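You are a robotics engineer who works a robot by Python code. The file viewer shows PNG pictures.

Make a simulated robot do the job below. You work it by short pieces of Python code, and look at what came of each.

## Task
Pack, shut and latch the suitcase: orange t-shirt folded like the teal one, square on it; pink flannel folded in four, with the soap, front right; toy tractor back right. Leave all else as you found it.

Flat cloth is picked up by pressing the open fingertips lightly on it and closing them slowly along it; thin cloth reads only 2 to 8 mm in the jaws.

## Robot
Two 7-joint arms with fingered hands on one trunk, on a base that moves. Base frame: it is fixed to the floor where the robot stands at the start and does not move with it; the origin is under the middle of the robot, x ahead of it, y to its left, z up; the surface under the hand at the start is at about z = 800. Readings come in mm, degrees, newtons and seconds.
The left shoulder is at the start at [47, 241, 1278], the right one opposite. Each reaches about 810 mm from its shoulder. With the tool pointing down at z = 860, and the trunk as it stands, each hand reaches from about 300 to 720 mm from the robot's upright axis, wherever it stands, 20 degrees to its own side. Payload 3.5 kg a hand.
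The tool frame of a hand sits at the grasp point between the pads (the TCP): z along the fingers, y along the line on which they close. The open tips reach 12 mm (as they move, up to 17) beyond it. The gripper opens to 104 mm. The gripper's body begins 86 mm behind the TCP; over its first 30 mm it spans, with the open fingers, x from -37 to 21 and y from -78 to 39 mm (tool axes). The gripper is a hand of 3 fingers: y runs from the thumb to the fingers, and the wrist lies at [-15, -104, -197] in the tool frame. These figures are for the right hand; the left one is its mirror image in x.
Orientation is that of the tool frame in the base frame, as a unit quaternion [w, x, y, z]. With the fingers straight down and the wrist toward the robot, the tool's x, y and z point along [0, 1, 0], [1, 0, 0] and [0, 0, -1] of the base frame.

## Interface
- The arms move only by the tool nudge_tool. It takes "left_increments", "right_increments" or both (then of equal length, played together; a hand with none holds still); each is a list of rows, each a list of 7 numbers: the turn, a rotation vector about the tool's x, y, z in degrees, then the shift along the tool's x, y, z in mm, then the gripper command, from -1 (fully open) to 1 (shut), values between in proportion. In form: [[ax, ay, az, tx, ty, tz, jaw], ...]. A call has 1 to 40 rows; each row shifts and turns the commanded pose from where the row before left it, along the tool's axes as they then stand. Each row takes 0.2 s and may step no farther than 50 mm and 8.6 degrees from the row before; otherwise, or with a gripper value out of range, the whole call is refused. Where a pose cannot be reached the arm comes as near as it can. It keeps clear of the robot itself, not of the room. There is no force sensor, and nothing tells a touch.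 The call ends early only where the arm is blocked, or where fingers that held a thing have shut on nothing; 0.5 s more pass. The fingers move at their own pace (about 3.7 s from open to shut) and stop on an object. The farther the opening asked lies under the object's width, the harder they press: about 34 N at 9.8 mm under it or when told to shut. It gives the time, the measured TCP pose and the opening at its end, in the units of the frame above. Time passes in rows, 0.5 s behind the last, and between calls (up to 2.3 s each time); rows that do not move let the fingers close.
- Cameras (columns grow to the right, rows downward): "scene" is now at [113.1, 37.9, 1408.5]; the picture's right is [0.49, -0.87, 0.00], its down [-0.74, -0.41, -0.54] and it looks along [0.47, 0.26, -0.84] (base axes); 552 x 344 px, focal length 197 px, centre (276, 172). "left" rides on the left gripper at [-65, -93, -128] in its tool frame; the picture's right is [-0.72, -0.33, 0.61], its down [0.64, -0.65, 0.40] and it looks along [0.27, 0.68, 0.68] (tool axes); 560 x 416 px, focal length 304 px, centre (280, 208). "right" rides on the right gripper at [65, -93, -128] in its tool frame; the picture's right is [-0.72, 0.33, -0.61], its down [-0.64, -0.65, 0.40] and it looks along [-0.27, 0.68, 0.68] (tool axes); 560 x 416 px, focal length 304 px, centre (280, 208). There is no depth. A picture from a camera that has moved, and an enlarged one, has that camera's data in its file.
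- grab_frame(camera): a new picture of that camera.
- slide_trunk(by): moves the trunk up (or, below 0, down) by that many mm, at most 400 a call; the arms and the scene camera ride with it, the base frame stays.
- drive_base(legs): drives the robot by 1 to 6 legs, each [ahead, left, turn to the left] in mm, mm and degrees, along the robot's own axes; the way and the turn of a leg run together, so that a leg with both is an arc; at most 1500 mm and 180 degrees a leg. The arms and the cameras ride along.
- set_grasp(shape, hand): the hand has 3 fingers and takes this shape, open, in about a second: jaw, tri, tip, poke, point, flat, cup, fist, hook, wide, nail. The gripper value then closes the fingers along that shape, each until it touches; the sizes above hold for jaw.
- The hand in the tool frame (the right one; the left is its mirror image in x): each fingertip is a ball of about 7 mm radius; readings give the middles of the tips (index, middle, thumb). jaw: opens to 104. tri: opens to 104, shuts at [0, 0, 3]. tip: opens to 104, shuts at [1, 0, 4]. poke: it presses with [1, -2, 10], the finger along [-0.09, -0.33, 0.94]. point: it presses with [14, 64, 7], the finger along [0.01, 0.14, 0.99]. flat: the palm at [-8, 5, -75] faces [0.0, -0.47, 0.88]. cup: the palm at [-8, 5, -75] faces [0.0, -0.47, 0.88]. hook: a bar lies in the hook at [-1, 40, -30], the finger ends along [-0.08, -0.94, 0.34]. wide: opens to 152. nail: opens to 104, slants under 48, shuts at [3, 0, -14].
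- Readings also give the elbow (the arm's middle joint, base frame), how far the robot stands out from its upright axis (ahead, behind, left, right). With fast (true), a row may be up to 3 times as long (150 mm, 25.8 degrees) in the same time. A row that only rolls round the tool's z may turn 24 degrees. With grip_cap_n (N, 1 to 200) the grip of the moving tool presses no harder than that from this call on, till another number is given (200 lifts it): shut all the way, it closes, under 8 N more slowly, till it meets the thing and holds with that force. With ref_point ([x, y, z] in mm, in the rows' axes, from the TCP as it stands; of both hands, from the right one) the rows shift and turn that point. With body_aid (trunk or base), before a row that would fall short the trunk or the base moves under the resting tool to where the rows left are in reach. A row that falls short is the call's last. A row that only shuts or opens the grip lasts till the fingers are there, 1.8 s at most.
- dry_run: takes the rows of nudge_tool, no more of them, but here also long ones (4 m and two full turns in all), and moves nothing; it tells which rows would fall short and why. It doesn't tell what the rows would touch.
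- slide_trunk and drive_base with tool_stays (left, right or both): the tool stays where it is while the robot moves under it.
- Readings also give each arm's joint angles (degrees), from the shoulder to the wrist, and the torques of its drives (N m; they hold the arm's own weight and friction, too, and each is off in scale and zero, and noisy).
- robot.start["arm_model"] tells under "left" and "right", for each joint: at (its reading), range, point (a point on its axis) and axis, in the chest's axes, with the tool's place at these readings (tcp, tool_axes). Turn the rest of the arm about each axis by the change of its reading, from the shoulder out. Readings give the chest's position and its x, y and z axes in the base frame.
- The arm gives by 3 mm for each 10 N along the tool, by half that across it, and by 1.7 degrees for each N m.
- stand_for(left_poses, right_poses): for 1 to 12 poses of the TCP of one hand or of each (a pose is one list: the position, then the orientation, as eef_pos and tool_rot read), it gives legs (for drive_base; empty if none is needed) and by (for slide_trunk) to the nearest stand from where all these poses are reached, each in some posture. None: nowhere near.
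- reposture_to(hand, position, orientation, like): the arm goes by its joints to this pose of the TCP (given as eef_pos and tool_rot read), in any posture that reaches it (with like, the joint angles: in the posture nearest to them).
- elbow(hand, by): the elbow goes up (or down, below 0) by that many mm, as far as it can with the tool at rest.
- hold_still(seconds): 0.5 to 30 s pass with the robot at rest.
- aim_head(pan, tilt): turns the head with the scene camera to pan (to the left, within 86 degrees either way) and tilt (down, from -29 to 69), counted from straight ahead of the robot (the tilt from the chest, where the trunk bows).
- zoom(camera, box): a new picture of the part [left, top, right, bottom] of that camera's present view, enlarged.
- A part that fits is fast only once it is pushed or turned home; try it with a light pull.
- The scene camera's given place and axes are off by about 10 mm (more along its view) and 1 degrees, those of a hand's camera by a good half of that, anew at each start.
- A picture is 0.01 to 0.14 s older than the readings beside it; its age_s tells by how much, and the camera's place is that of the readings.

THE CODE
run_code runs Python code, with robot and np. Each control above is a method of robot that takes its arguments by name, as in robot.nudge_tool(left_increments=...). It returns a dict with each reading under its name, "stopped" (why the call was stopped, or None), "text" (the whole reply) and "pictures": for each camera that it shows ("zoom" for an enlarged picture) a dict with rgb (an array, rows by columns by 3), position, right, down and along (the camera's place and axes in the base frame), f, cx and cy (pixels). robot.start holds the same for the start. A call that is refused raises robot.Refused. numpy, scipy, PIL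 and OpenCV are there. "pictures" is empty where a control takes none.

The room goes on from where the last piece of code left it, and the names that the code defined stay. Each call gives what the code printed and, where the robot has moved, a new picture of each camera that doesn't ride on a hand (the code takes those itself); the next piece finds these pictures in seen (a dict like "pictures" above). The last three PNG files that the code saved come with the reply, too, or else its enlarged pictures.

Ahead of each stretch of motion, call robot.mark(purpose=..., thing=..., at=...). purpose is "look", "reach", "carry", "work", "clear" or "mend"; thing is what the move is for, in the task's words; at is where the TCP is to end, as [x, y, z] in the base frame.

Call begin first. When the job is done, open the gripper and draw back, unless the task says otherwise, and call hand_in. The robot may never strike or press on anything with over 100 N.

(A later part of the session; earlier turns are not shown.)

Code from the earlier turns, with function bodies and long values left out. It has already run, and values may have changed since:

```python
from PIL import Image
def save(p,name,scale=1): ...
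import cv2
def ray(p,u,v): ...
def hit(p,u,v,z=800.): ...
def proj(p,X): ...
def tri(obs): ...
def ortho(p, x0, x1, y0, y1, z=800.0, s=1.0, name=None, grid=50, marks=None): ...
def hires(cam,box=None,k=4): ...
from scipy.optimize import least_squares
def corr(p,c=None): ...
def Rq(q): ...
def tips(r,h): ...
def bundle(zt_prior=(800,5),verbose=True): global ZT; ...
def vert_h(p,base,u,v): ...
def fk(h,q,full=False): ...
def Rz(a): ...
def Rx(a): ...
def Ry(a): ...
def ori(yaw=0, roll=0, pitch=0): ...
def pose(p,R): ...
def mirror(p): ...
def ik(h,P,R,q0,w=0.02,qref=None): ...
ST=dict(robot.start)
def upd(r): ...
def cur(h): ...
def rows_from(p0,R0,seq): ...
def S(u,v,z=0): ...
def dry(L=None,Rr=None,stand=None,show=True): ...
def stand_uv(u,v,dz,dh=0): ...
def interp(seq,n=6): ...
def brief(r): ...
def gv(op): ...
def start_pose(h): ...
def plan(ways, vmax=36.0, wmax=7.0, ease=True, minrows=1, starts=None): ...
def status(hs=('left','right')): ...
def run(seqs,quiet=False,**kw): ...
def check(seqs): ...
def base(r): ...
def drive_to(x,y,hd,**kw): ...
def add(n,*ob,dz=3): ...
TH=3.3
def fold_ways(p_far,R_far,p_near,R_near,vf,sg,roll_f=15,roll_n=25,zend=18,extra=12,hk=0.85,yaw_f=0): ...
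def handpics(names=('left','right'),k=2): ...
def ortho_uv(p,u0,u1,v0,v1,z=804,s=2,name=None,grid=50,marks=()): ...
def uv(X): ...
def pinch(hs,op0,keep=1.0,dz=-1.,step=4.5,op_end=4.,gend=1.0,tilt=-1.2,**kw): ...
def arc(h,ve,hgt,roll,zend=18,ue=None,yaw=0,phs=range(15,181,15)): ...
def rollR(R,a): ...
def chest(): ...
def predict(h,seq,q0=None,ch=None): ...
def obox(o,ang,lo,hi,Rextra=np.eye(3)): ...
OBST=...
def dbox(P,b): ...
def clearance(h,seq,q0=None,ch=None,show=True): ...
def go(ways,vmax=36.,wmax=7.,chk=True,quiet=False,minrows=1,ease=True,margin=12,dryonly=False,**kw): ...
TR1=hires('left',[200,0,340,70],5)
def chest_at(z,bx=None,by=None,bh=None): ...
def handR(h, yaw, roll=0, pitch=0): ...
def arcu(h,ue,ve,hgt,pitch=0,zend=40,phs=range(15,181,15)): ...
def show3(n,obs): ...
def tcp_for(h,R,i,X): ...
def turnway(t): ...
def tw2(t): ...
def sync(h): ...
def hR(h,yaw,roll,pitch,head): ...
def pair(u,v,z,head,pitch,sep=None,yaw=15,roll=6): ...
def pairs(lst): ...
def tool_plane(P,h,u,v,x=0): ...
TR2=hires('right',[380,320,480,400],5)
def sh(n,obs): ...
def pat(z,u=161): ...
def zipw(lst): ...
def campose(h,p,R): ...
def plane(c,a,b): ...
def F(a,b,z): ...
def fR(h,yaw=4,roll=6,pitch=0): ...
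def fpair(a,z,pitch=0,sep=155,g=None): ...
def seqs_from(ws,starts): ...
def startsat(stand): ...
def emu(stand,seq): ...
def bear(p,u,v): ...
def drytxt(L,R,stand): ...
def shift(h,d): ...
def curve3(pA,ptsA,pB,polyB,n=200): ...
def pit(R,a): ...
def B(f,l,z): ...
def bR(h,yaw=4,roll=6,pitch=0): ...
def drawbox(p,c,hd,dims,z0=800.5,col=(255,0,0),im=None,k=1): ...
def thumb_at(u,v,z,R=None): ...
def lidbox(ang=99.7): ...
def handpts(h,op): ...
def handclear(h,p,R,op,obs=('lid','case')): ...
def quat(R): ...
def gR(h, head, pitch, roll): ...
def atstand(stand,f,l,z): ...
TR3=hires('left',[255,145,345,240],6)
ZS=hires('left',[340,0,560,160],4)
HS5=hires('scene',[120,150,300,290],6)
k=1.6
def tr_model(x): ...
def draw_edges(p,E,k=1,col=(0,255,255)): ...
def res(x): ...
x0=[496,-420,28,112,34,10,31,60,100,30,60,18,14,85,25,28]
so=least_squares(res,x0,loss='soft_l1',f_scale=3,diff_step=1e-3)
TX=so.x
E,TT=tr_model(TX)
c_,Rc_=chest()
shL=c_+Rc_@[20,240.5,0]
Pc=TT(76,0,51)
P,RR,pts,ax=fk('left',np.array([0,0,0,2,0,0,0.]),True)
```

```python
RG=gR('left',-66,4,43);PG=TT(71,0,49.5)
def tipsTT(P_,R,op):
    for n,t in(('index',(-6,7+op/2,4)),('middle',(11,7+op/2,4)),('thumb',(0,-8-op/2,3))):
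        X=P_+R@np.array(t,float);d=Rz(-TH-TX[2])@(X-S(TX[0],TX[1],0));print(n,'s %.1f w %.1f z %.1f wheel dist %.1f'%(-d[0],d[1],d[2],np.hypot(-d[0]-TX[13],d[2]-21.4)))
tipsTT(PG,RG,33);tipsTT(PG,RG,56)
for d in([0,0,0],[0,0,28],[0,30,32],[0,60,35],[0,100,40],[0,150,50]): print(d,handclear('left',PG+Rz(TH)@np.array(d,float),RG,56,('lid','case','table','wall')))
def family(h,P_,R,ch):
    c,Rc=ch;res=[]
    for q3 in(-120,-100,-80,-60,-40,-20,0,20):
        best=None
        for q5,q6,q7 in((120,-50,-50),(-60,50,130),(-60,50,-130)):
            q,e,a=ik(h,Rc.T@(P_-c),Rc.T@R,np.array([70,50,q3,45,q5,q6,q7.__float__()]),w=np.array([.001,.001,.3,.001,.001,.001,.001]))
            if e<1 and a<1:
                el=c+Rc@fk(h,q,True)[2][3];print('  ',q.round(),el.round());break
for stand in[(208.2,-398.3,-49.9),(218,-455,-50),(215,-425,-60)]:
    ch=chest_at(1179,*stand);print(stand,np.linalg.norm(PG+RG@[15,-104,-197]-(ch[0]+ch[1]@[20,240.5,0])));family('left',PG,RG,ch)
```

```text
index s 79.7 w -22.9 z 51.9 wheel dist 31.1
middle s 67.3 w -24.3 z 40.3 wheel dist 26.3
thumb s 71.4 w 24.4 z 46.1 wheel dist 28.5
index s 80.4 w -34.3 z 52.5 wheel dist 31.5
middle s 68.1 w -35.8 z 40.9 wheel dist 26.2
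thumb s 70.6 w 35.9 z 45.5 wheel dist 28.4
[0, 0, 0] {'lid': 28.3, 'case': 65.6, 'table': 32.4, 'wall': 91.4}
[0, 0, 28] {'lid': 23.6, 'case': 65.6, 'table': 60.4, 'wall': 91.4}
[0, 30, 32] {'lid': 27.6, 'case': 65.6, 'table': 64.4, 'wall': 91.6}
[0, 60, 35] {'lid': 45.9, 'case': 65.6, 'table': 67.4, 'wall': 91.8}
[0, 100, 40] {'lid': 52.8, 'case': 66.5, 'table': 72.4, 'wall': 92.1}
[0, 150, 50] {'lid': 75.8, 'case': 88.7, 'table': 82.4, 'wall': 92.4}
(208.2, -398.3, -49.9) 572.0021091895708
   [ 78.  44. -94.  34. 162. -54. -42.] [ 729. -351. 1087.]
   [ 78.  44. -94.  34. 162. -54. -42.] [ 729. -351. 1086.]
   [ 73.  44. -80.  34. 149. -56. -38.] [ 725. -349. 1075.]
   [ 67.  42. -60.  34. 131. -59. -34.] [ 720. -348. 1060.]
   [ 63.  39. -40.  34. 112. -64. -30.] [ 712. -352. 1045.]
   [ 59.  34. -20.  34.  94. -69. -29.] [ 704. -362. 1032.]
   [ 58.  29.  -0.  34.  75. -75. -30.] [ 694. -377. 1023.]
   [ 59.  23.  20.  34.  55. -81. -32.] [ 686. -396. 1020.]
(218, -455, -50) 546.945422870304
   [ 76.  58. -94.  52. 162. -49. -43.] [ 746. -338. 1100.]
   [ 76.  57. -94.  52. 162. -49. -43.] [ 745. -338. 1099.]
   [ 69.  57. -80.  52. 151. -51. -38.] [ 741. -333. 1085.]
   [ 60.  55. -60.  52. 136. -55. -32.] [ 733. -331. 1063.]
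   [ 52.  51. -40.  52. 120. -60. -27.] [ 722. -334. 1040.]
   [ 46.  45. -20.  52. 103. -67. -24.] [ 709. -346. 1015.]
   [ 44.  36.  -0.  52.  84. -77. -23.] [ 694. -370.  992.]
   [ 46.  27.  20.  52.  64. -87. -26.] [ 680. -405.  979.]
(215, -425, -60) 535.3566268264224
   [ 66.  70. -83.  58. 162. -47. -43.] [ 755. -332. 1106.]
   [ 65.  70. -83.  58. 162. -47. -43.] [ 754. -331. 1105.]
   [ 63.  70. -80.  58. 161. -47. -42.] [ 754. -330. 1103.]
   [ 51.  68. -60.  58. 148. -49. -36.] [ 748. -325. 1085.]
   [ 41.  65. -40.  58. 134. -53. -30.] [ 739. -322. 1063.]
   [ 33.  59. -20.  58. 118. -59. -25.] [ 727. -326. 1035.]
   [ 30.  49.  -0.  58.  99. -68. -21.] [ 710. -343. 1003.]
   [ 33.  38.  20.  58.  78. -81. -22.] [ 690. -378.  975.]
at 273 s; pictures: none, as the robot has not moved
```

```python
sync('left');PG=TT(69.5,0,49.5)
def off(d): return PG+Rz(TH)@np.array(d,float)
wl=[(off([-15,175,85]),gR('left',-70,6,30),gv(60)),(off([0,105,45]),RG,gv(56)),(off([0,45,33]),RG,gv(56)),(off([0,0,27]),RG,gv(56)),(PG,RG,gv(56))]
s=plan({'left':wl},vmax=25)['left']
print(min(min(handclear('left',p,R,60).values()) for p,R,g in s))
clearance('left',s);drytxt(s,None,None)
bx,by,bh=ST['robot x, y, heading']
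drytxt(s,None,(bx+10,by-55,bh,0))
```

```text
24.7
left clear {'upper': (140, 'lid', 14), 'fore': (56, 'lid', 14), 'wrist': (83, 'lid', 11), 'cam': (18, 'lid', 12)} end q [ 75.  39. -86.  26. 155. -59. -41.] elbow [ 718. -364. 1077.] ikerr 0.0
every row is in reach
every row is in reach
at 273 s; pictures: scene
```

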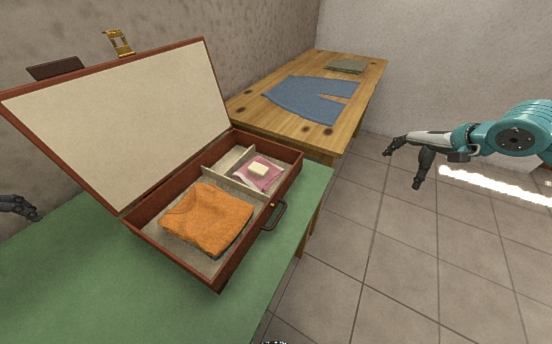

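```python
robot.mark(purpose='reach',thing='toy tractor',at=list(map(float,PG)))
upd(robot.aim_head(pan=30,tilt=42))
go({'left':[wl[0],wl[1],(off([0,55,34]),RG,gv(56))]},vmax=24)
TR4=hires('left',[220,130,420,330],4);Image.fromarray(draw_edges(TR4,E,1.2)).save('a.png')
PL,=handpics(('left',))
```

```text
dry: every row is in reach
left clear {'upper': (217, 'lid', 11), 'fore': (84, 'wall', 9), 'wrist': (86, 'lid', 11), 'cam': (34, 'lid', 11)} end q [ 77.  57. -88.  51. 154. -52. -36.] elbow [ 734. -276. 1107.] ikerr 0.0
rows 12 t 276.9
left [873.8, -604.2, 883.6] open 56.0 elbow [730.0, -273.0, 1092.0]  err [ 0.2 -0.2  0.1] 0.1deg 
   q [69.8, 56.6, -73.8, 51.2, 142.9, -54.4, -31.4] tq [11.63, 5.21, 4.83, 1.48, 0.75, 0.05, -0.06] 
   tips [[885.5, -638.8, 887.2], [896.4, -632.9, 874.5], [854.1, -574.6, 879.8]]
at 277 s; pictures: scene, a.png, left.png
```

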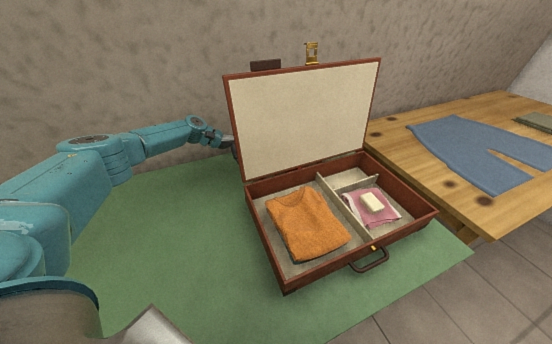

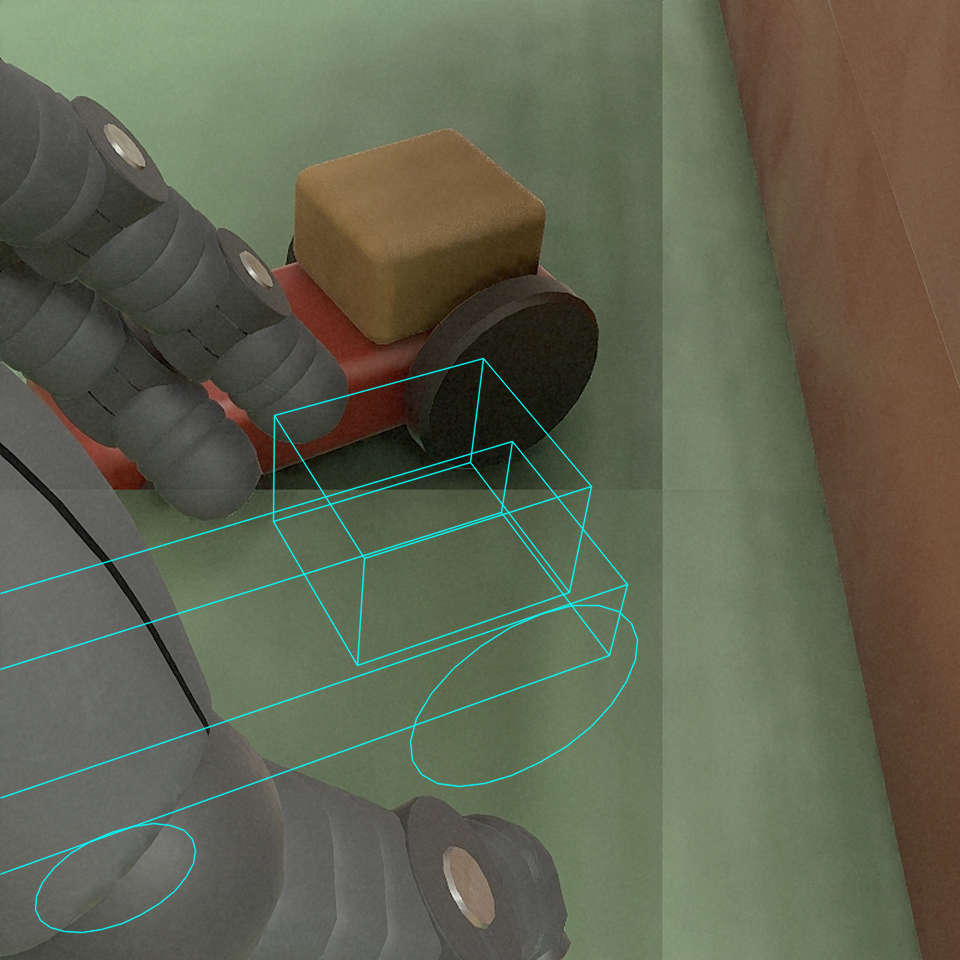

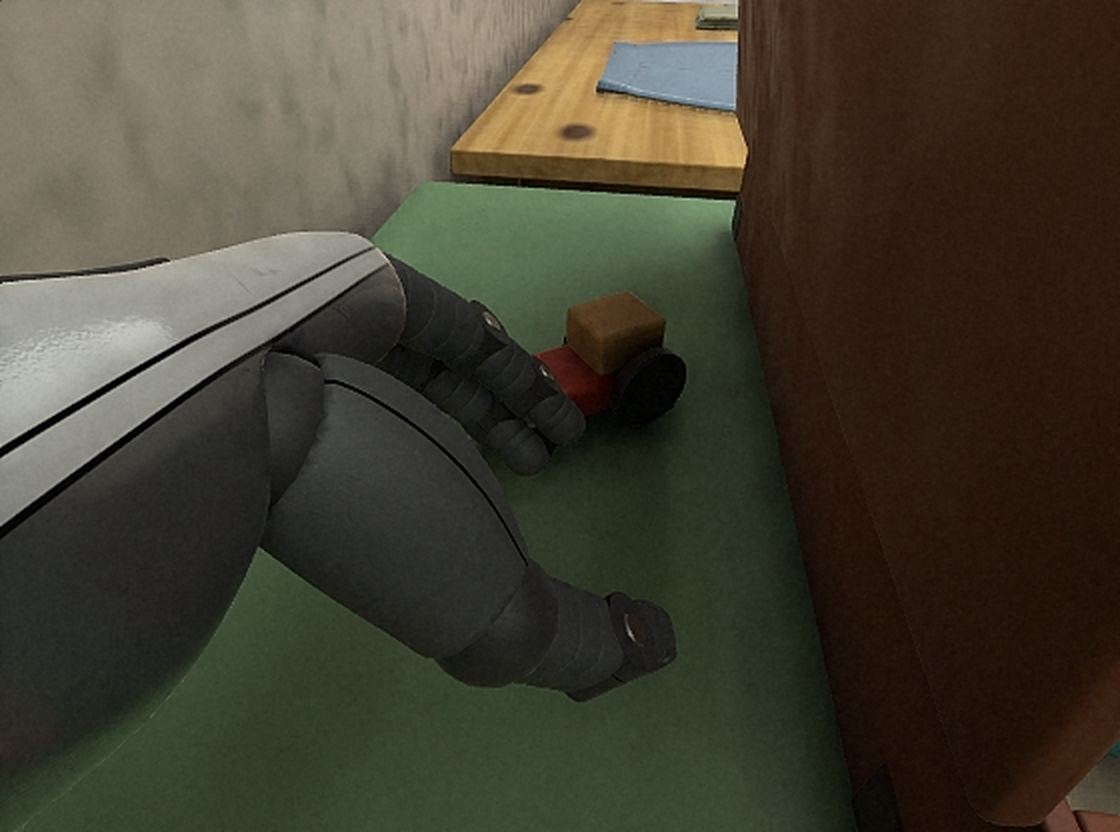

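```python
k4=1.2
for n,a,b in(('cab tfn',(355,355),(383,257)),('cab tff',(243,292),(298,175)),('cab trf',(385,110),(452,130)),('cab trn',(503,162),(543,208)),('cab bfn',(425,428),(385,342)),('rw',(616,360),(514,380))):
    sh(n,[(TR3,a[0]/k,a[1]/k),(TR4,b[0]/k4,b[1]/k4)])
for n,b,z in(('cab tfn',(383,257),856),('cab tff',(298,175),856),('cab trf',(452,130),856),('cab trn',(543,208),856),('rw',(514,380),821.4)): print(n,uv(hit(corr(TR4),b[0]/k4,b[1]/k4,z)).round(1))
print('case bottom BL corner',proj(corr(PL),np.array([S(344.5,-337,1),S(344.5,-815,1),S(359,-337,90)]))*2)
print(np.round(TR3['position']),np.round(TR4['position']),np.round(PL['position']),TR4.get('age_s'))
```

```text
cab tfn [ 874.7 -644.7  879. ] uv [ 436.  -441.7] [[-63.4, -72.8], [3.4, 135.5]]
cab tff [ 888.  -658.4  885.4] uv [ 448.5 -456.2] [[-57.8, -57.6], [9.9, 113.1]]
cab trf [ 868.2 -697.6  872.1] uv [ 426.5 -494.2] [[-57.9, -53.5], [11.2, 98.9]]
cab trn [ 852.6 -680.7  866.8] uv [ 411.8 -476.4] [[-62.8, -66.2], [6.4, 116.2]]
cab bfn [ 875.6 -649.4  858.6] uv [ 436.7 -446.5] [[-58.0, -79.9], [-6.5, 132.2]]
rw [ 855.5 -673.4  832.4] uv [ 415.1 -469.2] [[-58.4, -82.3], [-6.8, 123.9]]
cab tfn [ 440.8 -512.6]
cab tff [ 459.8 -538.3]
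cab trf [ 430.1 -560.4]
cab trn [ 411.4 -533.5]
rw [ 413.  -522.5]
case bottom BL corner [[898.12807559 944.64441308]
 [734.36911334 228.28373689]
 [999.5714587  824.08400546]]
[ 714. -323. 1104.] [ 858. -498. 1017.] [ 858. -498. 1017.] 0.052
at 277 s; pictures: none, as the robot has not moved
```

```python
TR5=hires('left',[240,130,360,250],6)
obs=[((383,257),lambda T,x:T(x[7]+1,x[9]/2-1,x[10]-1),.6),((298,175),lambda T,x:T(x[7]+1,-x[9]/2+1,x[10]-1),1),((452,130),lambda T,x:T(x[8]-1,-x[9]/2+1,x[10]-1),1),((543,208),lambda T,x:T(x[8]-1,x[9]/2-1,x[10]-1),1),((385,342),lambda T,x:T(x[7]+1,x[9]/2-1,x[6]+1),1),((514,380),lambda T,x:T(x[13],x[15],.5+x[14]),1)]
def res2(y):
    x=TX.copy();x[:3]=y[:3];E,T=tr_model(x);r=[]
    for q,f,w in obs: r.extend((proj(corr(TR4),np.array([f(T,x)]))[0]-np.array(q)/k4)*w)
    return np.array(r)
so=least_squares(res2,[497,-490,35]);print(so.x,so.fun.round(1))
TX2=TX.copy();TX2[:3]=so.x;E2,TT2=tr_model(TX2)
Image.fromarray(draw_edges(TR5,E2,1.4)).save('a.png')
print(uv(TT2(76,0,50)))
```

```text
[ 497.16481102 -489.66680286   37.51496934] [ 2.7 -1.3  3.1 -0.3 -0.7 -0.5  1.2 -5.1 -2.5  4.4 -2.9  1.9]
[ 436.88204684 -535.94842278]
at 277 s; pictures: a.png
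```

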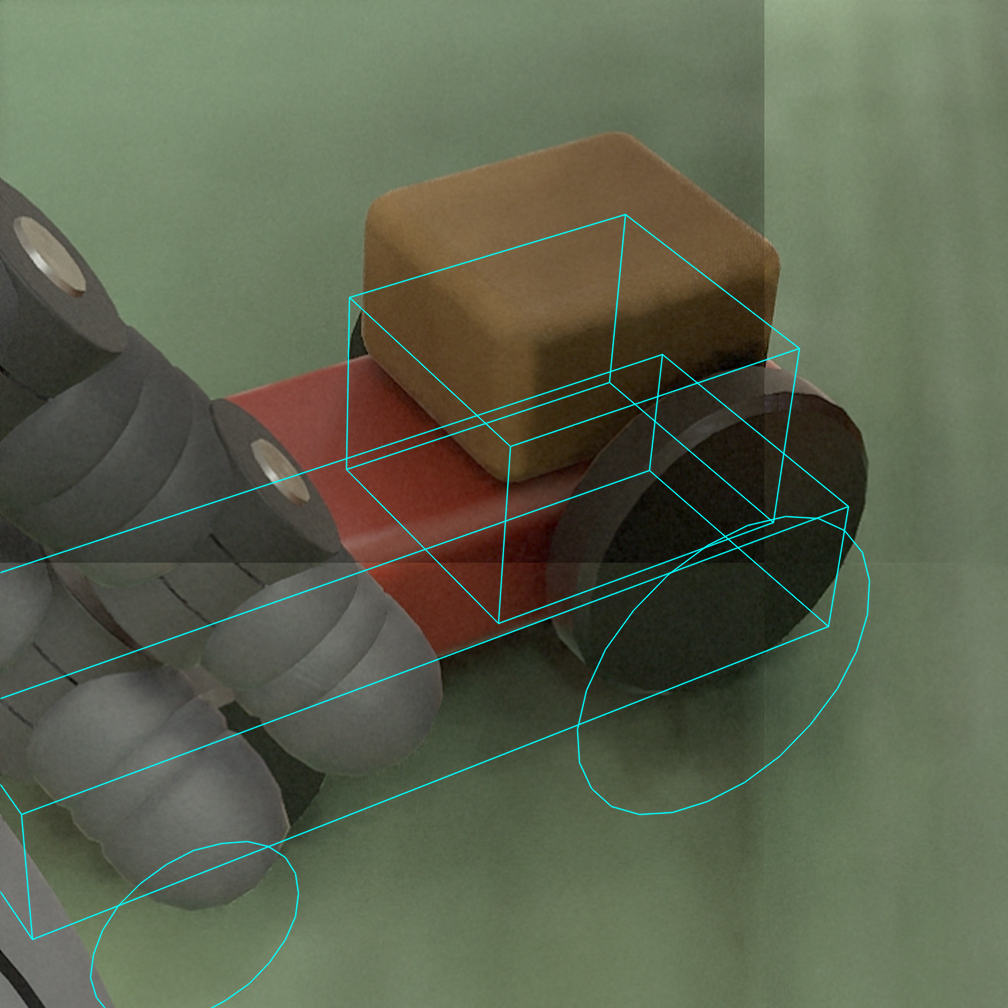

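```python
A=robot.zoom(camera='left',box=[240,130,380,234])['pictures']['zoom']
upd(robot.hold_still(seconds=1.0))
B_=robot.zoom(camera='left',box=[240,130,380,234])['pictures']['zoom']
print(ST['time_s'],np.abs(np.asarray(A['rgb'],float)-np.asarray(B_['rgb'],float)).mean())
Image.fromarray((255*(np.hstack([A['rgb'],B_['rgb']])/255.)**0.7).astype(np.uint8)).save('a.png')
PL,=handpics(('left',));status(['left'])
```

```text
278.2 3.642340602106227
left [874.0, -604.0, 883.9] open 56.0 elbow [730.0, -273.0, 1093.0]  err [0.4 0.  0.4] 0.2deg 
   q [69.8, 56.8, -73.9, 51.5, 143.0, -54.2, -31.4] tq [11.17, 4.81, 5.01, 1.19, 0.76, -0.04, -0.1] 
   tips [[885.7, -638.5, 887.5], [896.7, -632.6, 874.9], [854.2, -574.5, 880.1]]
at 278 s; pictures: scene, a.png, left.png
```

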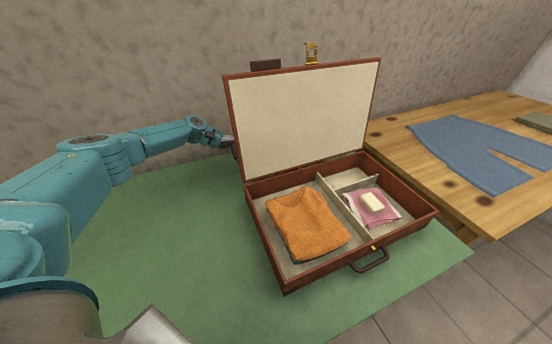

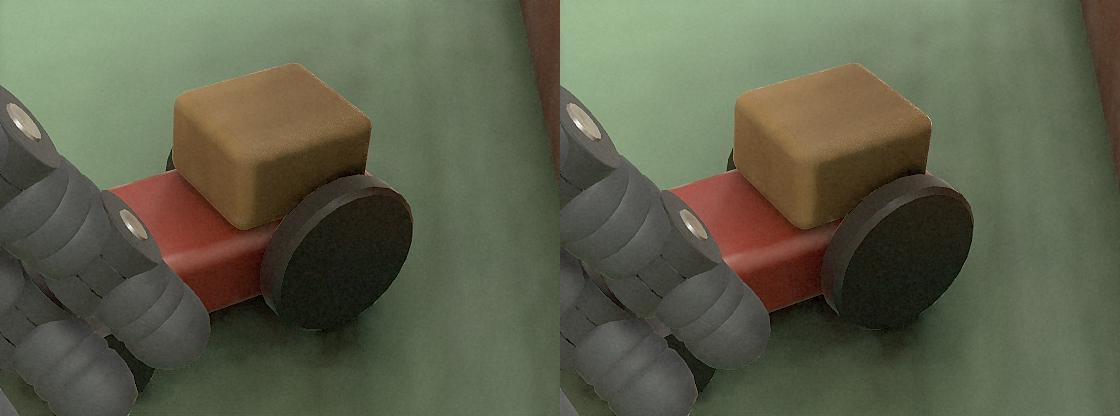

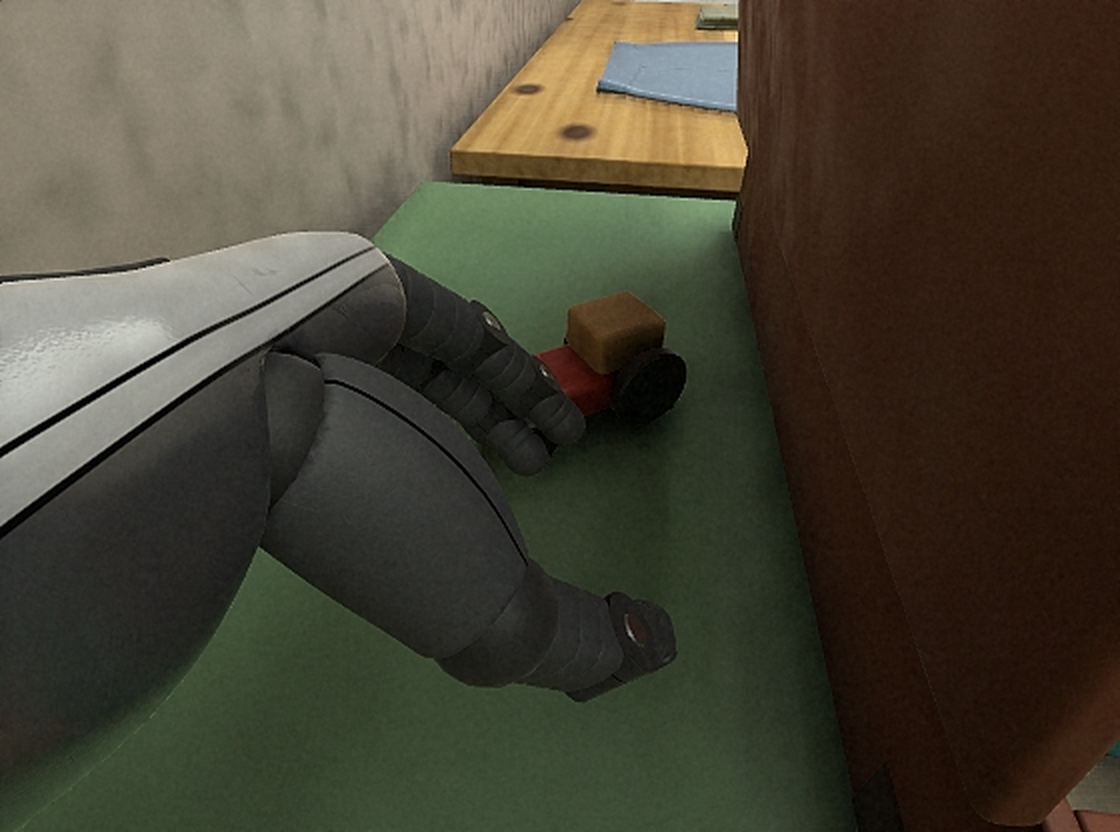

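```python
k5=1.4
pts5=[(521,335),(372,205),(618,135),(776,255),(518,479),(728,545)]
def res2(y):
    x=TX.copy();x[:3]=y[:3];E,T=tr_model(x);r=[]
    for q,(q0,f,w) in zip(pts5,obs): r.extend((proj(corr(TR5),np.array([f(T,x)]))[0]-np.array(q)/k5)*w)
    return np.array(r)
so=least_squares(res2,[497,-510,35]);print(so.x,so.fun.round(1))
TX2=TX.copy();TX2[:3]=so.x;E2,TT2=tr_model(TX2)
Image.fromarray(draw_edges(TR5,E2,1.4)).save('a.png')
print('cab',uv(TT2(76,0,50)),TT2(76,0,50),'hood',uv(TT2(46,0,24)),'exh',uv(TT2(19,0,24)))
# wall position
for q in((455,152),(424,183),(372,238)): print(uv(hit(corr(PL),q[0]/2,q[1]/2,800.5)))
print(uv(OBST['wall'][0]),OBST['wall'][2])
```

```text
[ 496.92522974 -511.36983158   38.78921333] [ 1.7 -2.5  3.   1.4  0.9 -1.   0.8 -7.2 -3.   6.2 -2.6  1.4]
cab [ 437.68658002 -558.98056965] [ 883.13798798 -761.65867526  850.        ] hood [ 461.07025754 -540.18685725] exh [ 482.11556731 -523.2725161 ]
[ 638.1535239  -985.47298698]
[ 642.53204149 -882.8829226 ]
[ 645.81998343 -749.07939255]
[ 707.05395994 -358.68534948] [  50. 2000. 1250.]
at 278 s; pictures: a.png
```

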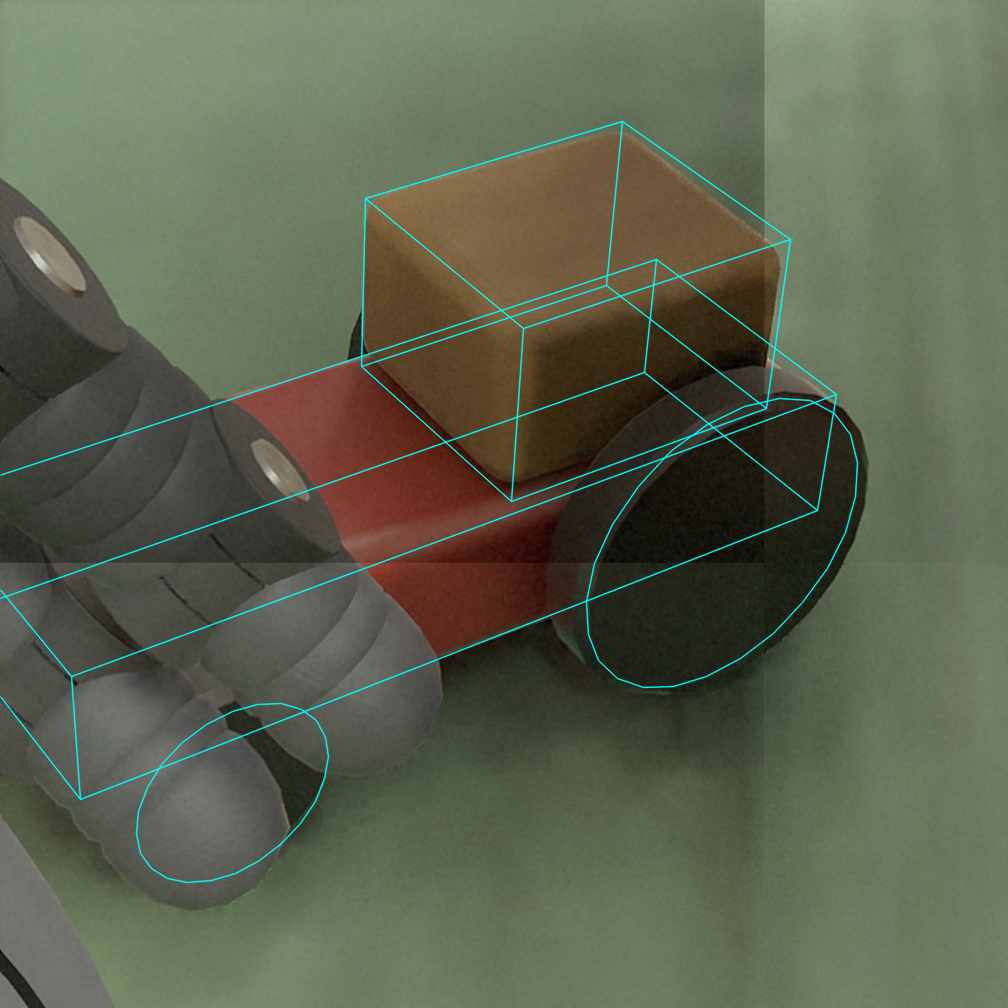

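```python
TT=TT2;TXo=TX.copy();TX=TX2;E=E2
def trclear(P_,R,op):
    # hand (without the last finger links) against exhaust, hood and front wheels
    Hp=handpts('left',op);X=P_+Hp[:,:3]@R.T
    bx={'exh':obox(TT(19,0,0),TH+TX[2],(-4,-4,30),(4,4,56)),'body':obox(TT(0,0,0),TH+TX[2],(-107,-18.5,12),(0,18.5,33)),'fw':obox(TT(16,0,0),TH+TX[2],(-13,-26,0),(13,26,26)),'cab':obox(TT(78,0,0),TH+TX[2],(-19,-16.5,33),(19,16.5,57))}
    return {n:round(float((dbox(X,b)-Hp[:,3]).min()),1) for n,b in bx.items()}
for head,pitch,roll in((-51,0,50),(-55,0,46),(-55,4,48),(-58,4,45),(-62,4,45),(-58,4,50)):
    R=gR('left',head,pitch,roll);P_=TT(69.5,0,49.5);w=P_+R@[15,-104,-197]
    print(head,pitch,roll,handclear('left',P_,R,56),handclear('left',P_+[0,0,27],R,56),trclear(P_,R,56),'wrist',w.round())
RG=gR('left',-57,3,48);PG=TT(69.5,0,49.5);tipsTT(PG,RG,33)
wl=[(off([8,95,36]),RG,gv(56)),(off([3,45,32]),RG,gv(56)),(off([0,0,27]),RG,gv(56)),(PG,RG,gv(56))]
s=plan({'left':wl},vmax=20)['left']
print(min(min(handclear('left',p,R,60).values()) for p,R,g in s),[min(trclear(p,R,56).values()) for p,R,g in s])
for stand in[(230,-420,-60),(235,-400,-65),(235,-440,-60),(235,-390,-72),(225,-450,-55)]:
    ch=chest_at(1179,*stand);print(stand,round(np.linalg.norm(PG+RG@[15,-104,-197]-(ch[0]+ch[1]@[20,240.5,0]))))
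    clearance('left',[(*cur('left'),0)]+s,ch=ch);drytxt([(*cur('left'),0)]+s,None,(*stand,0))
```

```text
-51 0 50 {'lid': 29.5, 'case': 65.9} {'lid': 24.9, 'case': 65.9} {'exh': 22.8, 'body': 9.9, 'fw': 28.2, 'cab': 11.0} wrist [ 937. -572.  965.]
-55 0 46 {'lid': 28.7, 'case': 67.9} {'lid': 24.2, 'case': 67.9} {'exh': 27.7, 'body': 10.2, 'fw': 31.3, 'cab': 10.5} wrist [ 943. -581.  976.]
-55 4 48 {'lid': 24.4, 'case': 66.5} {'lid': 19.9, 'case': 66.5} {'exh': 24.8, 'body': 11.0, 'fw': 30.3, 'cab': 10.8} wrist [ 933. -572.  965.]
-58 4 45 {'lid': 24.0, 'case': 68.1} {'lid': 19.5, 'case': 68.1} {'exh': 28.4, 'body': 11.3, 'fw': 32.7, 'cab': 10.3} wrist [ 938. -578.  973.]
-62 4 45 {'lid': 31.7, 'case': 70.1} {'lid': 27.2, 'case': 70.1} {'exh': 30.1, 'body': 11.4, 'fw': 32.9, 'cab': 9.6} wrist [ 950. -582.  973.]
-58 4 50 {'lid': 34.5, 'case': 67.9} {'lid': 30.0, 'case': 67.9} {'exh': 24.3, 'body': 11.0, 'fw': 31.7, 'cab': 10.4} wrist [ 946. -572.  960.]
index s 77.9 w -22.9 z 52.1 wheel dist 31.7
middle s 66.6 w -24.1 z 39.5 wheel dist 26.3
thumb s 70.2 w 24.5 z 46.6 wheel dist 29.6
26.3 [68.3, 56.7, 44.6, 28.6, 15.9, 10.8, 13.7, 7.5, 13.1, 10.9, 10.4]
(230, -420, -60) 550
left clear {'upper': (98, 'lid', 11), 'fore': (15, 'lid', 11), 'wrist': (78, 'table', 11), 'cam': (20, 'lid', 9)} end q [ 66.  57. -77.  50. 155. -39. -29.] elbow [ 763. -391. 1077.] ikerr 0.1
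every row is in reach
(235, -400, -65) 543
left clear {'upper': (110, 'lid', 11), 'fore': (18, 'lid', 11), 'wrist': (78, 'table', 11), 'cam': (20, 'lid', 9)} end q [ 44.  57. -37.  54. 125. -43. -16.] elbow [ 757. -379. 1041.] ikerr 0.9
every row is in reach
(235, -440, -60) 539
left clear {'upper': (105, 'lid', 11), 'fore': (18, 'lid', 11), 'wrist': (78, 'table', 11), 'cam': (20, 'lid', 9)} end q [ 55.  59. -59.  56. 141. -40. -23.] elbow [ 764. -382. 1062.] ikerr 0.3
every row is in reach
(235, -390, -72) 534
left clear {'upper': (106, 'lid', 11), 'fore': (12, 'lid', 11), 'wrist': (78, 'table', 11), 'cam': (20, 'lid', 9)} end q [ 24.  53.   0.  59. 105. -52. -10.] elbow [ 740. -386. 1007.] ikerr 0.2
every row is in reach
(225, -450, -55) 556
left clear {'upper': (93, 'lid', 11), 'fore': (8, 'lid', 11), 'wrist': (78, 'table', 11), 'cam': (20, 'lid', 9)} end q [ 68.  52. -76.  46. 151. -43. -29.] elbow [ 751. -400. 1071.] ikerr 0.0
every row is in reach
at 278 s; pictures: scene
```

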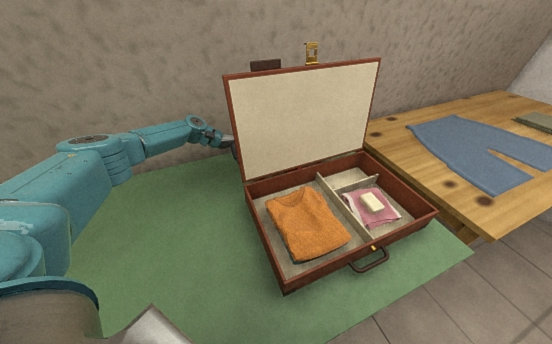

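```python
RG=gR('left',-57,3,47);PG=TT(68,0,50)
robot.mark(purpose='reach',thing='toy tractor',at=list(map(float,PG)))
r=drive_to(235,-424,-61,tool_stays='left');status(['left'])
if not r['stopped']:
    go({'left':[(off([7,95,36]),RG,gv(56)),(off([3,42,32]),RG,gv(56))]},vmax=18)
TR6=hires('left',[240,170,400,330],5);Image.fromarray(draw_edges(TR6,E,1.2)).save('a.png')
PL,=handpics(('left',))
```

```text
stopped None base [233.5, -425.0, -61.1] chest [261.3, -469.1, 1179.3] [0.4784, -0.8653, -0.1496] travel [-273.0, 481.0] out [560.0, 240.0, 670.0, 600.0]
left [873.1, -605.4, 883.8] open 56.0 elbow [763.0, -265.0, 1140.0]  
   q [48.7, 84.3, -67.5, 75.0, 161.8, -43.8, -41.6] tq [5.82, 9.77, 5.57, 0.02, 0.67, -0.26, -0.09] 
   tips [[884.6, -640.0, 887.4], [895.6, -634.2, 874.8], [853.5, -575.8, 880.0]]
dry: every row is in reach
left clear {'upper': (151, 'lid', 7), 'fore': (46, 'lid', 7), 'wrist': (83, 'lid', 7), 'cam': (20, 'lid', 7)} end q [ 60.  69. -71.  65. 150. -37. -23.] elbow [ 773. -335. 1102.] ikerr 0.0
rows 8 t 282.7
left [889.8, -714.2, 881.6] open 56.0 elbow [769.0, -333.0, 1089.0]  err [ 0.1 -0.  -0.4] 0.3deg 
   q [52.8, 67.7, -58.3, 64.9, 140.6, -38.8, -18.6] tq [8.43, 8.52, 5.75, 1.69, 0.67, 0.18, -0.12] 
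   tips [[906.5, -746.6, 885.0], [915.6, -739.6, 871.5], [865.8, -687.9, 878.7]]
at 283 s; pictures: scene, a.png, left.png
```

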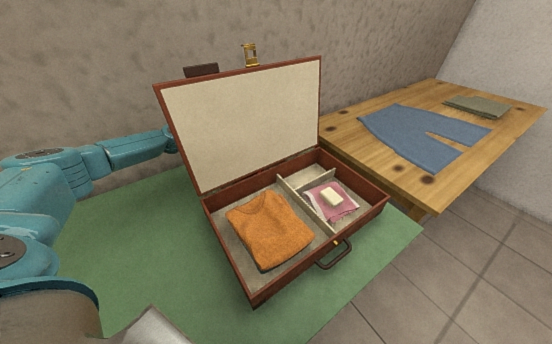

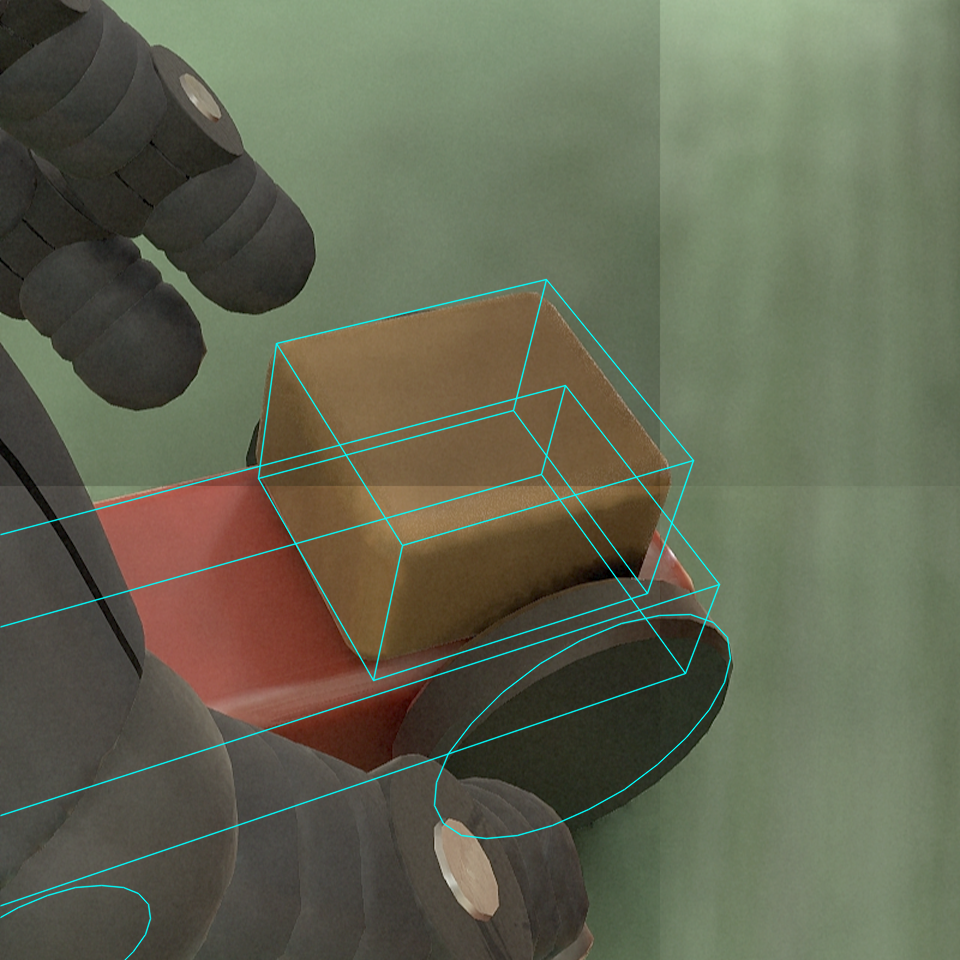

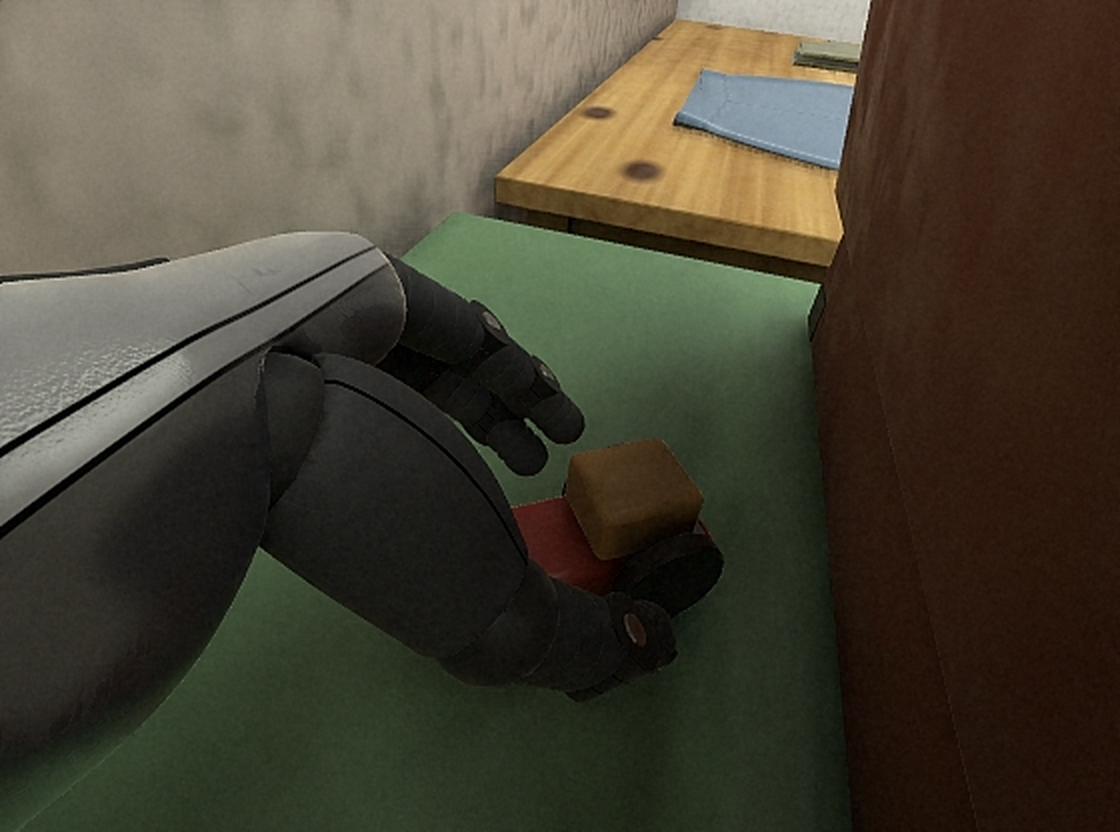

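```python
PG=TT(67.5,0,49.8)
ok=go({'left':[(off([0,5,27]),RG,gv(56)),(off([0,0,12]),RG,gv(54)),(PG,RG,gv(50))]},vmax=11,grip_cap_n=14)
TR7=hires('left',[220,170,380,330],4)
if ok and not ok['stopped']:
    p,R=start_pose('left')
    run({'left':[(p,R,gv(44)),(p,R,gv(38)),(p,R,gv(32)),(p,R,1.0)]},grip_cap_n=14)
print(ST['left_fingertips'])
TR8=hires('left',[220,170,380,330],4)
Image.fromarray(np.hstack([draw_edges(TR7,E,1),draw_edges(TR8,E,1)])).save('a.png')
```

```text
dry: every row is in reach
left clear {'upper': (106, 'lid', 7), 'fore': (17, 'lid', 6), 'wrist': (80, 'table', 7), 'cam': (19, 'lid', 3)} end q [ 56.  57. -59.  53. 138. -40. -21.] elbow [ 762. -382. 1062.] ikerr 0.0
rows 8 t 284.7
left [889.5, -756.1, 849.4] open 50.2 elbow [761.0, -383.0, 1060.0]  err [ 0.1 -0.1 -0.4] 0.3deg 
   q [55.5, 56.6, -57.6, 52.4, 136.8, -40.7, -20.9] tq [10.08, 6.59, 5.0, 2.18, 0.61, 0.16, -0.1] 
   tips [[904.2, -786.1, 852.8], [912.7, -777.7, 839.8], [867.5, -731.4, 845.7]]
rows 4 t 286.1
left [889.4, -755.9, 849.9] open 39.8 elbow [761.0, -383.0, 1061.0]  err [-0.   0.1  0.1] 0.2deg 
   q [55.5, 56.7, -57.7, 52.5, 136.8, -40.7, -20.9] tq [10.01, 6.82, 4.58, 2.08, 0.51, 0.13, -0.08] 
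   tips [[899.7, -778.5, 853.1], [911.7, -777.1, 840.5], [871.2, -736.1, 846.3]]
[[-5.8, 24.2, 2.7], [10.6, 30.1, 4.0], [0.6, -26.9, 3.3]]
at 286 s; pictures: scene, a.png
```

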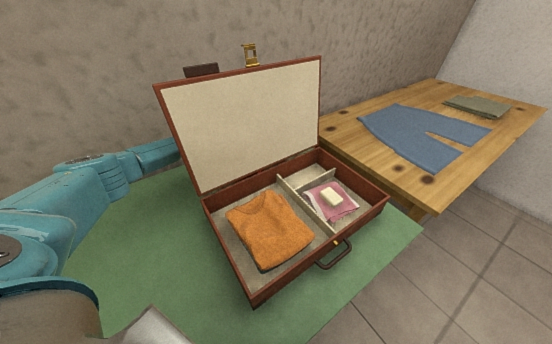

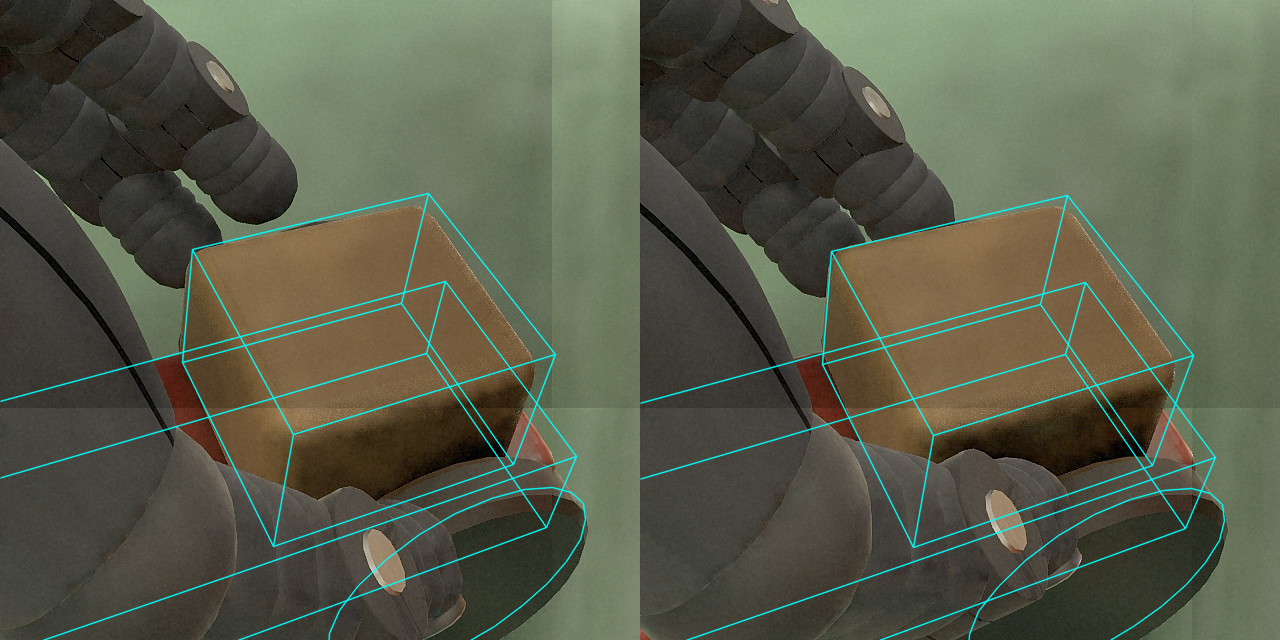

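```python
robot.mark(purpose='carry',thing='toy tractor',at=list(map(float,off([0,300,150]))))
pG,RGm=cur('left')
def in_hand(X): return (np.asarray(X)-pG)@RGm
EH=[(in_hand(a),in_hand(b)) for a,b in E]
def Enow():
    p,R=cur('left');return [(p+R@a,p+R@b) for a,b in EH]
go({'left':[(off([1,0,8]),RG,None),(off([4,12,20]),RG,None)]},vmax=7,grip_cap_n=14)
print(ST['left_fingertips'])
TR9=hires('left',[220,170,380,330],4);Image.fromarray(draw_edges(TR9,Enow(),1.3)).save('a.png')
```

```text
dry: every row is in reach
left clear {'upper': (107, 'lid', 0), 'fore': (17, 'lid', 0), 'wrist': (83, 'table', 0), 'cam': (23, 'lid', 1)} end q [ 56.  61. -58.  57. 137. -40. -18.] elbow [ 766. -365. 1073.] ikerr 0.0
rows 6 t 287.7
left [893.1, -743.9, 869.2] open 39.5 elbow [766.0, -366.0, 1072.0]  err [ 0.4 -0.1 -0.6] 0.3deg 
   q [55.5, 60.6, -57.4, 57.0, 136.2, -40.8, -18.1] tq [10.97, 7.17, 5.78, 1.6, 0.77, 0.05, -0.09] 
   tips [[902.3, -766.1, 871.7], [915.4, -765.1, 859.7], [874.9, -724.1, 865.6]]
[[-5.8, 23.2, 3.6], [10.6, 30.1, 4.0], [0.6, -26.9, 3.3]]
at 288 s; pictures: scene, a.png
```

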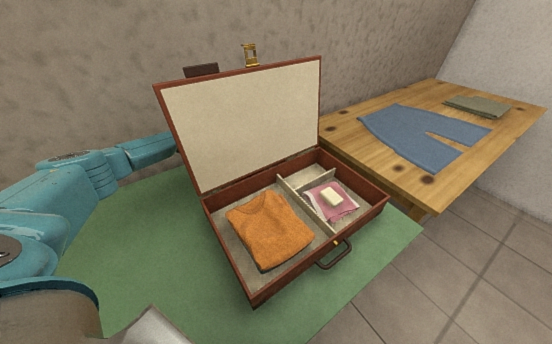

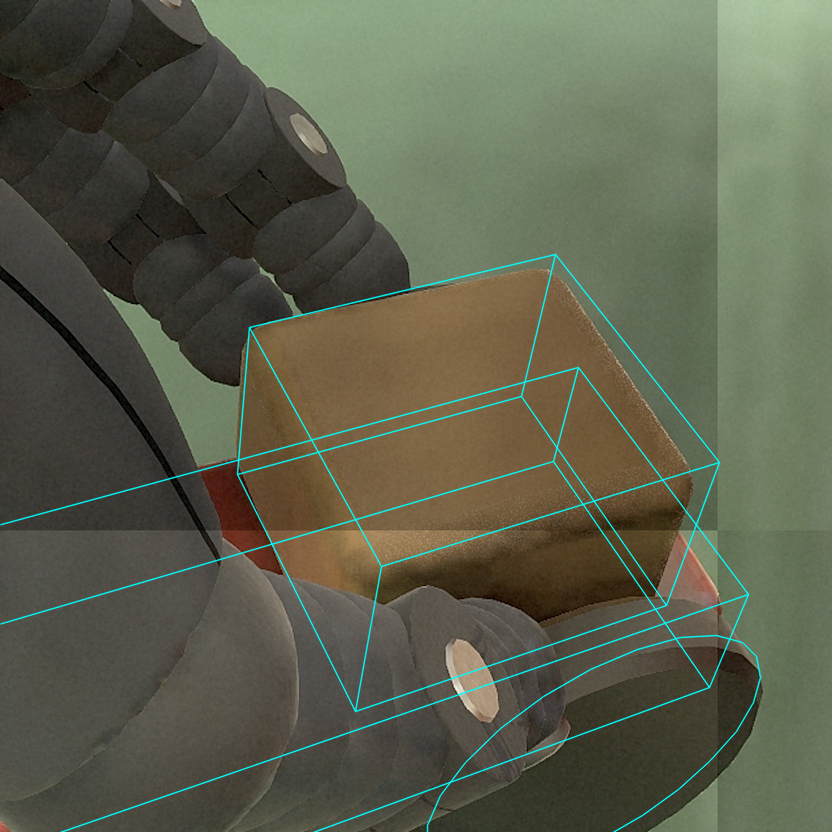

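```python
HT=np.array([in_hand(TT(s,w,z)) for s in(0,50,107) for w in(-26,26) for z in(0,57)])
def allclear(seq,op=40):
    o={}
    for i,(p,R,g) in enumerate(seq):
        c=handclear('left',p,R,op,('lid','case','wall'))
        c['tr-lid']=round(float(dbox(p+HT@R.T,OBST['lid']).min()),1);c['tr-case']=round(float(dbox(p+HT@R.T,OBST['case']).min()),1)
        for k_,v in c.items():
            if v<o.get(k_,(1e9,))[0]: o[k_]=(v,i)
    return o
RGc=gR('left',-66,3,47)
wout=[(off([14,110,42]),RG,None),(off([8,240,75]),gR('left',-60,3,47),None),(S(375,-228,155),gR('left',-63,3,47),None),(S(270,-255,178),RGc,None),(S(205,-440,190),RGc,None)]
s=plan({'left':wout},vmax=32)['left'];print(len(s),allclear(s));go({'left':wout},vmax=32,dryonly=True)
RP=Rz(90-TX[2])@RGm
cen=in_hand(TT(53.5,0,0));PP=S(281,-712,9.8)-RP@cen;print('place TCP',uv(PP),PP)
bx,by,bh=ST['robot x, y, heading']
for stand in[(75,-860,0),(80,-820,0),(90,-800,-8)]:
    Rr=Rz(stand[2]-bh);p1=np.array([*stand[:2],0])+Rr@(wout[-1][0]-[bx,by,0]);R1=Rr@RGc
    s2=plan({'left':[(PP+Rz(TH)@[-30,40,120],RP,None),(PP+[0,0,80],RP,None),(PP,RP,None)]},starts={'left':(p1,R1)},vmax=40)['left']
    print(stand,uv(p1).round());q=predict('left',s)[-1][0];clearance('left',s2,q0=q,ch=chest_at(1179,*stand))
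    sE=s[1::2]+[s[-1]]+emu((*stand,0),s2);drytxt(sE,None,None)
```

```text
23 {'lid': (32.0, 0), 'case': (80.1, 0), 'wall': (81.4, 5), 'tr-lid': (42.3, 7), 'tr-case': (49.4, 16)}
dry: every row is in reach
left clear {'upper': (134, 'lid', 0), 'fore': (39, 'lid', 0), 'wrist': (48, 'lid', 22), 'cam': (25, 'lid', 0)} end q [-63.  81.  57. 135.  89. -24.  46.] elbow [ 737. -209. 1154.] ikerr 0.6
place TCP [ 280.92382007 -725.99298337] [ 736.24907652 -937.41804752  859.7       ]
(75, -860, 0) [  40. -386.]
left clear {'upper': (298, 'case', 14), 'fore': (138, 'case', 14), 'wrist': (6, 'case', 14), 'cam': (76, 'case', 14)} end q [-64. 145.  48. 104.   5. -16. 161.] elbow [ 408. -464. 1231.] ikerr 181.8
every row is in reach
(80, -820, 0) [  47. -347.]
left clear {'upper': (305, 'case', 15), 'fore': (146, 'case', 15), 'wrist': (6, 'case', 15), 'cam': (76, 'case', 15)} end q [-64. 145.  50. 107.   9. -18. 157.] elbow [ 413. -425. 1232.] ikerr 207.8
every row is in reach
(90, -800, -8) [  85. -387.]
left clear {'upper': (284, 'case', 13), 'fore': (131, 'case', 13), 'wrist': (6, 'case', 13), 'cam': (76, 'case', 13)} end q [-64. 145.  47. 105.   6. -21. 165.] elbow [ 475. -454. 1231.] ikerr 160.2
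every row is in reach
at 288 s; pictures: scene
```

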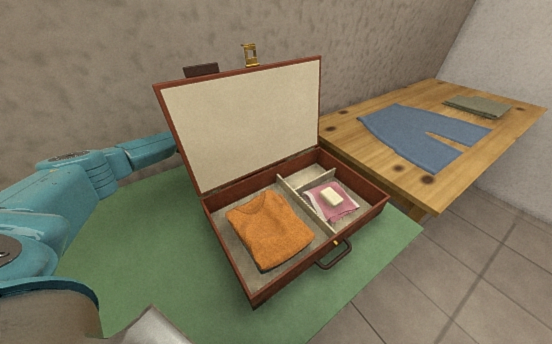

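```python
wout=[(off([14,110,42]),RG,None),(off([6,235,85]),gR('left',-60,3,47),None),(S(400,-245,170),gR('left',-64,3,47),None)]
s=plan({'left':wout},vmax=30)['left'];print(allclear(s))
go({'left':wout},vmax=30,grip_cap_n=14);print(ST['left_fingertips'])
TR9=hires('left',[220,170,380,330],4);Image.fromarray(draw_edges(TR9,Enow(),1.3)).save('a.png')
```

```text
{'lid': (32.0, 0), 'case': (80.0, 0), 'wall': (82.2, 5), 'tr-lid': (39.0, 8), 'tr-case': (58.1, 0)}
dry: every row is in reach
left clear {'upper': (133, 'lid', 0), 'fore': (38, 'lid', 0), 'wrist': (84, 'wall', 6), 'cam': (25, 'lid', 0)} end q [-48.  56.  63.  93. 128. -72. -16.] elbow [ 658. -141. 1085.] ikerr 0.2
rows 13 t 291.3
left [827.5, -450.6, 970.0] open 39.2 elbow [656.0, -144.0, 1077.0]  err [ 0.1 -0.2  0. ] 0.2deg 
   q [-45.2, 55.3, 62.6, 93.7, 125.5, -73.7, -14.8] tq [-0.29, 7.64, 5.85, 1.97, 1.11, 0.25, -0.09] 
   tips [[833.9, -473.8, 972.6], [847.1, -474.3, 960.6], [811.5, -427.9, 966.3]]
[[-5.8, 23.2, 3.6], [10.6, 30.1, 4.0], [0.8, -27.8, 3.2]]
at 291 s; pictures: scene, a.png
```

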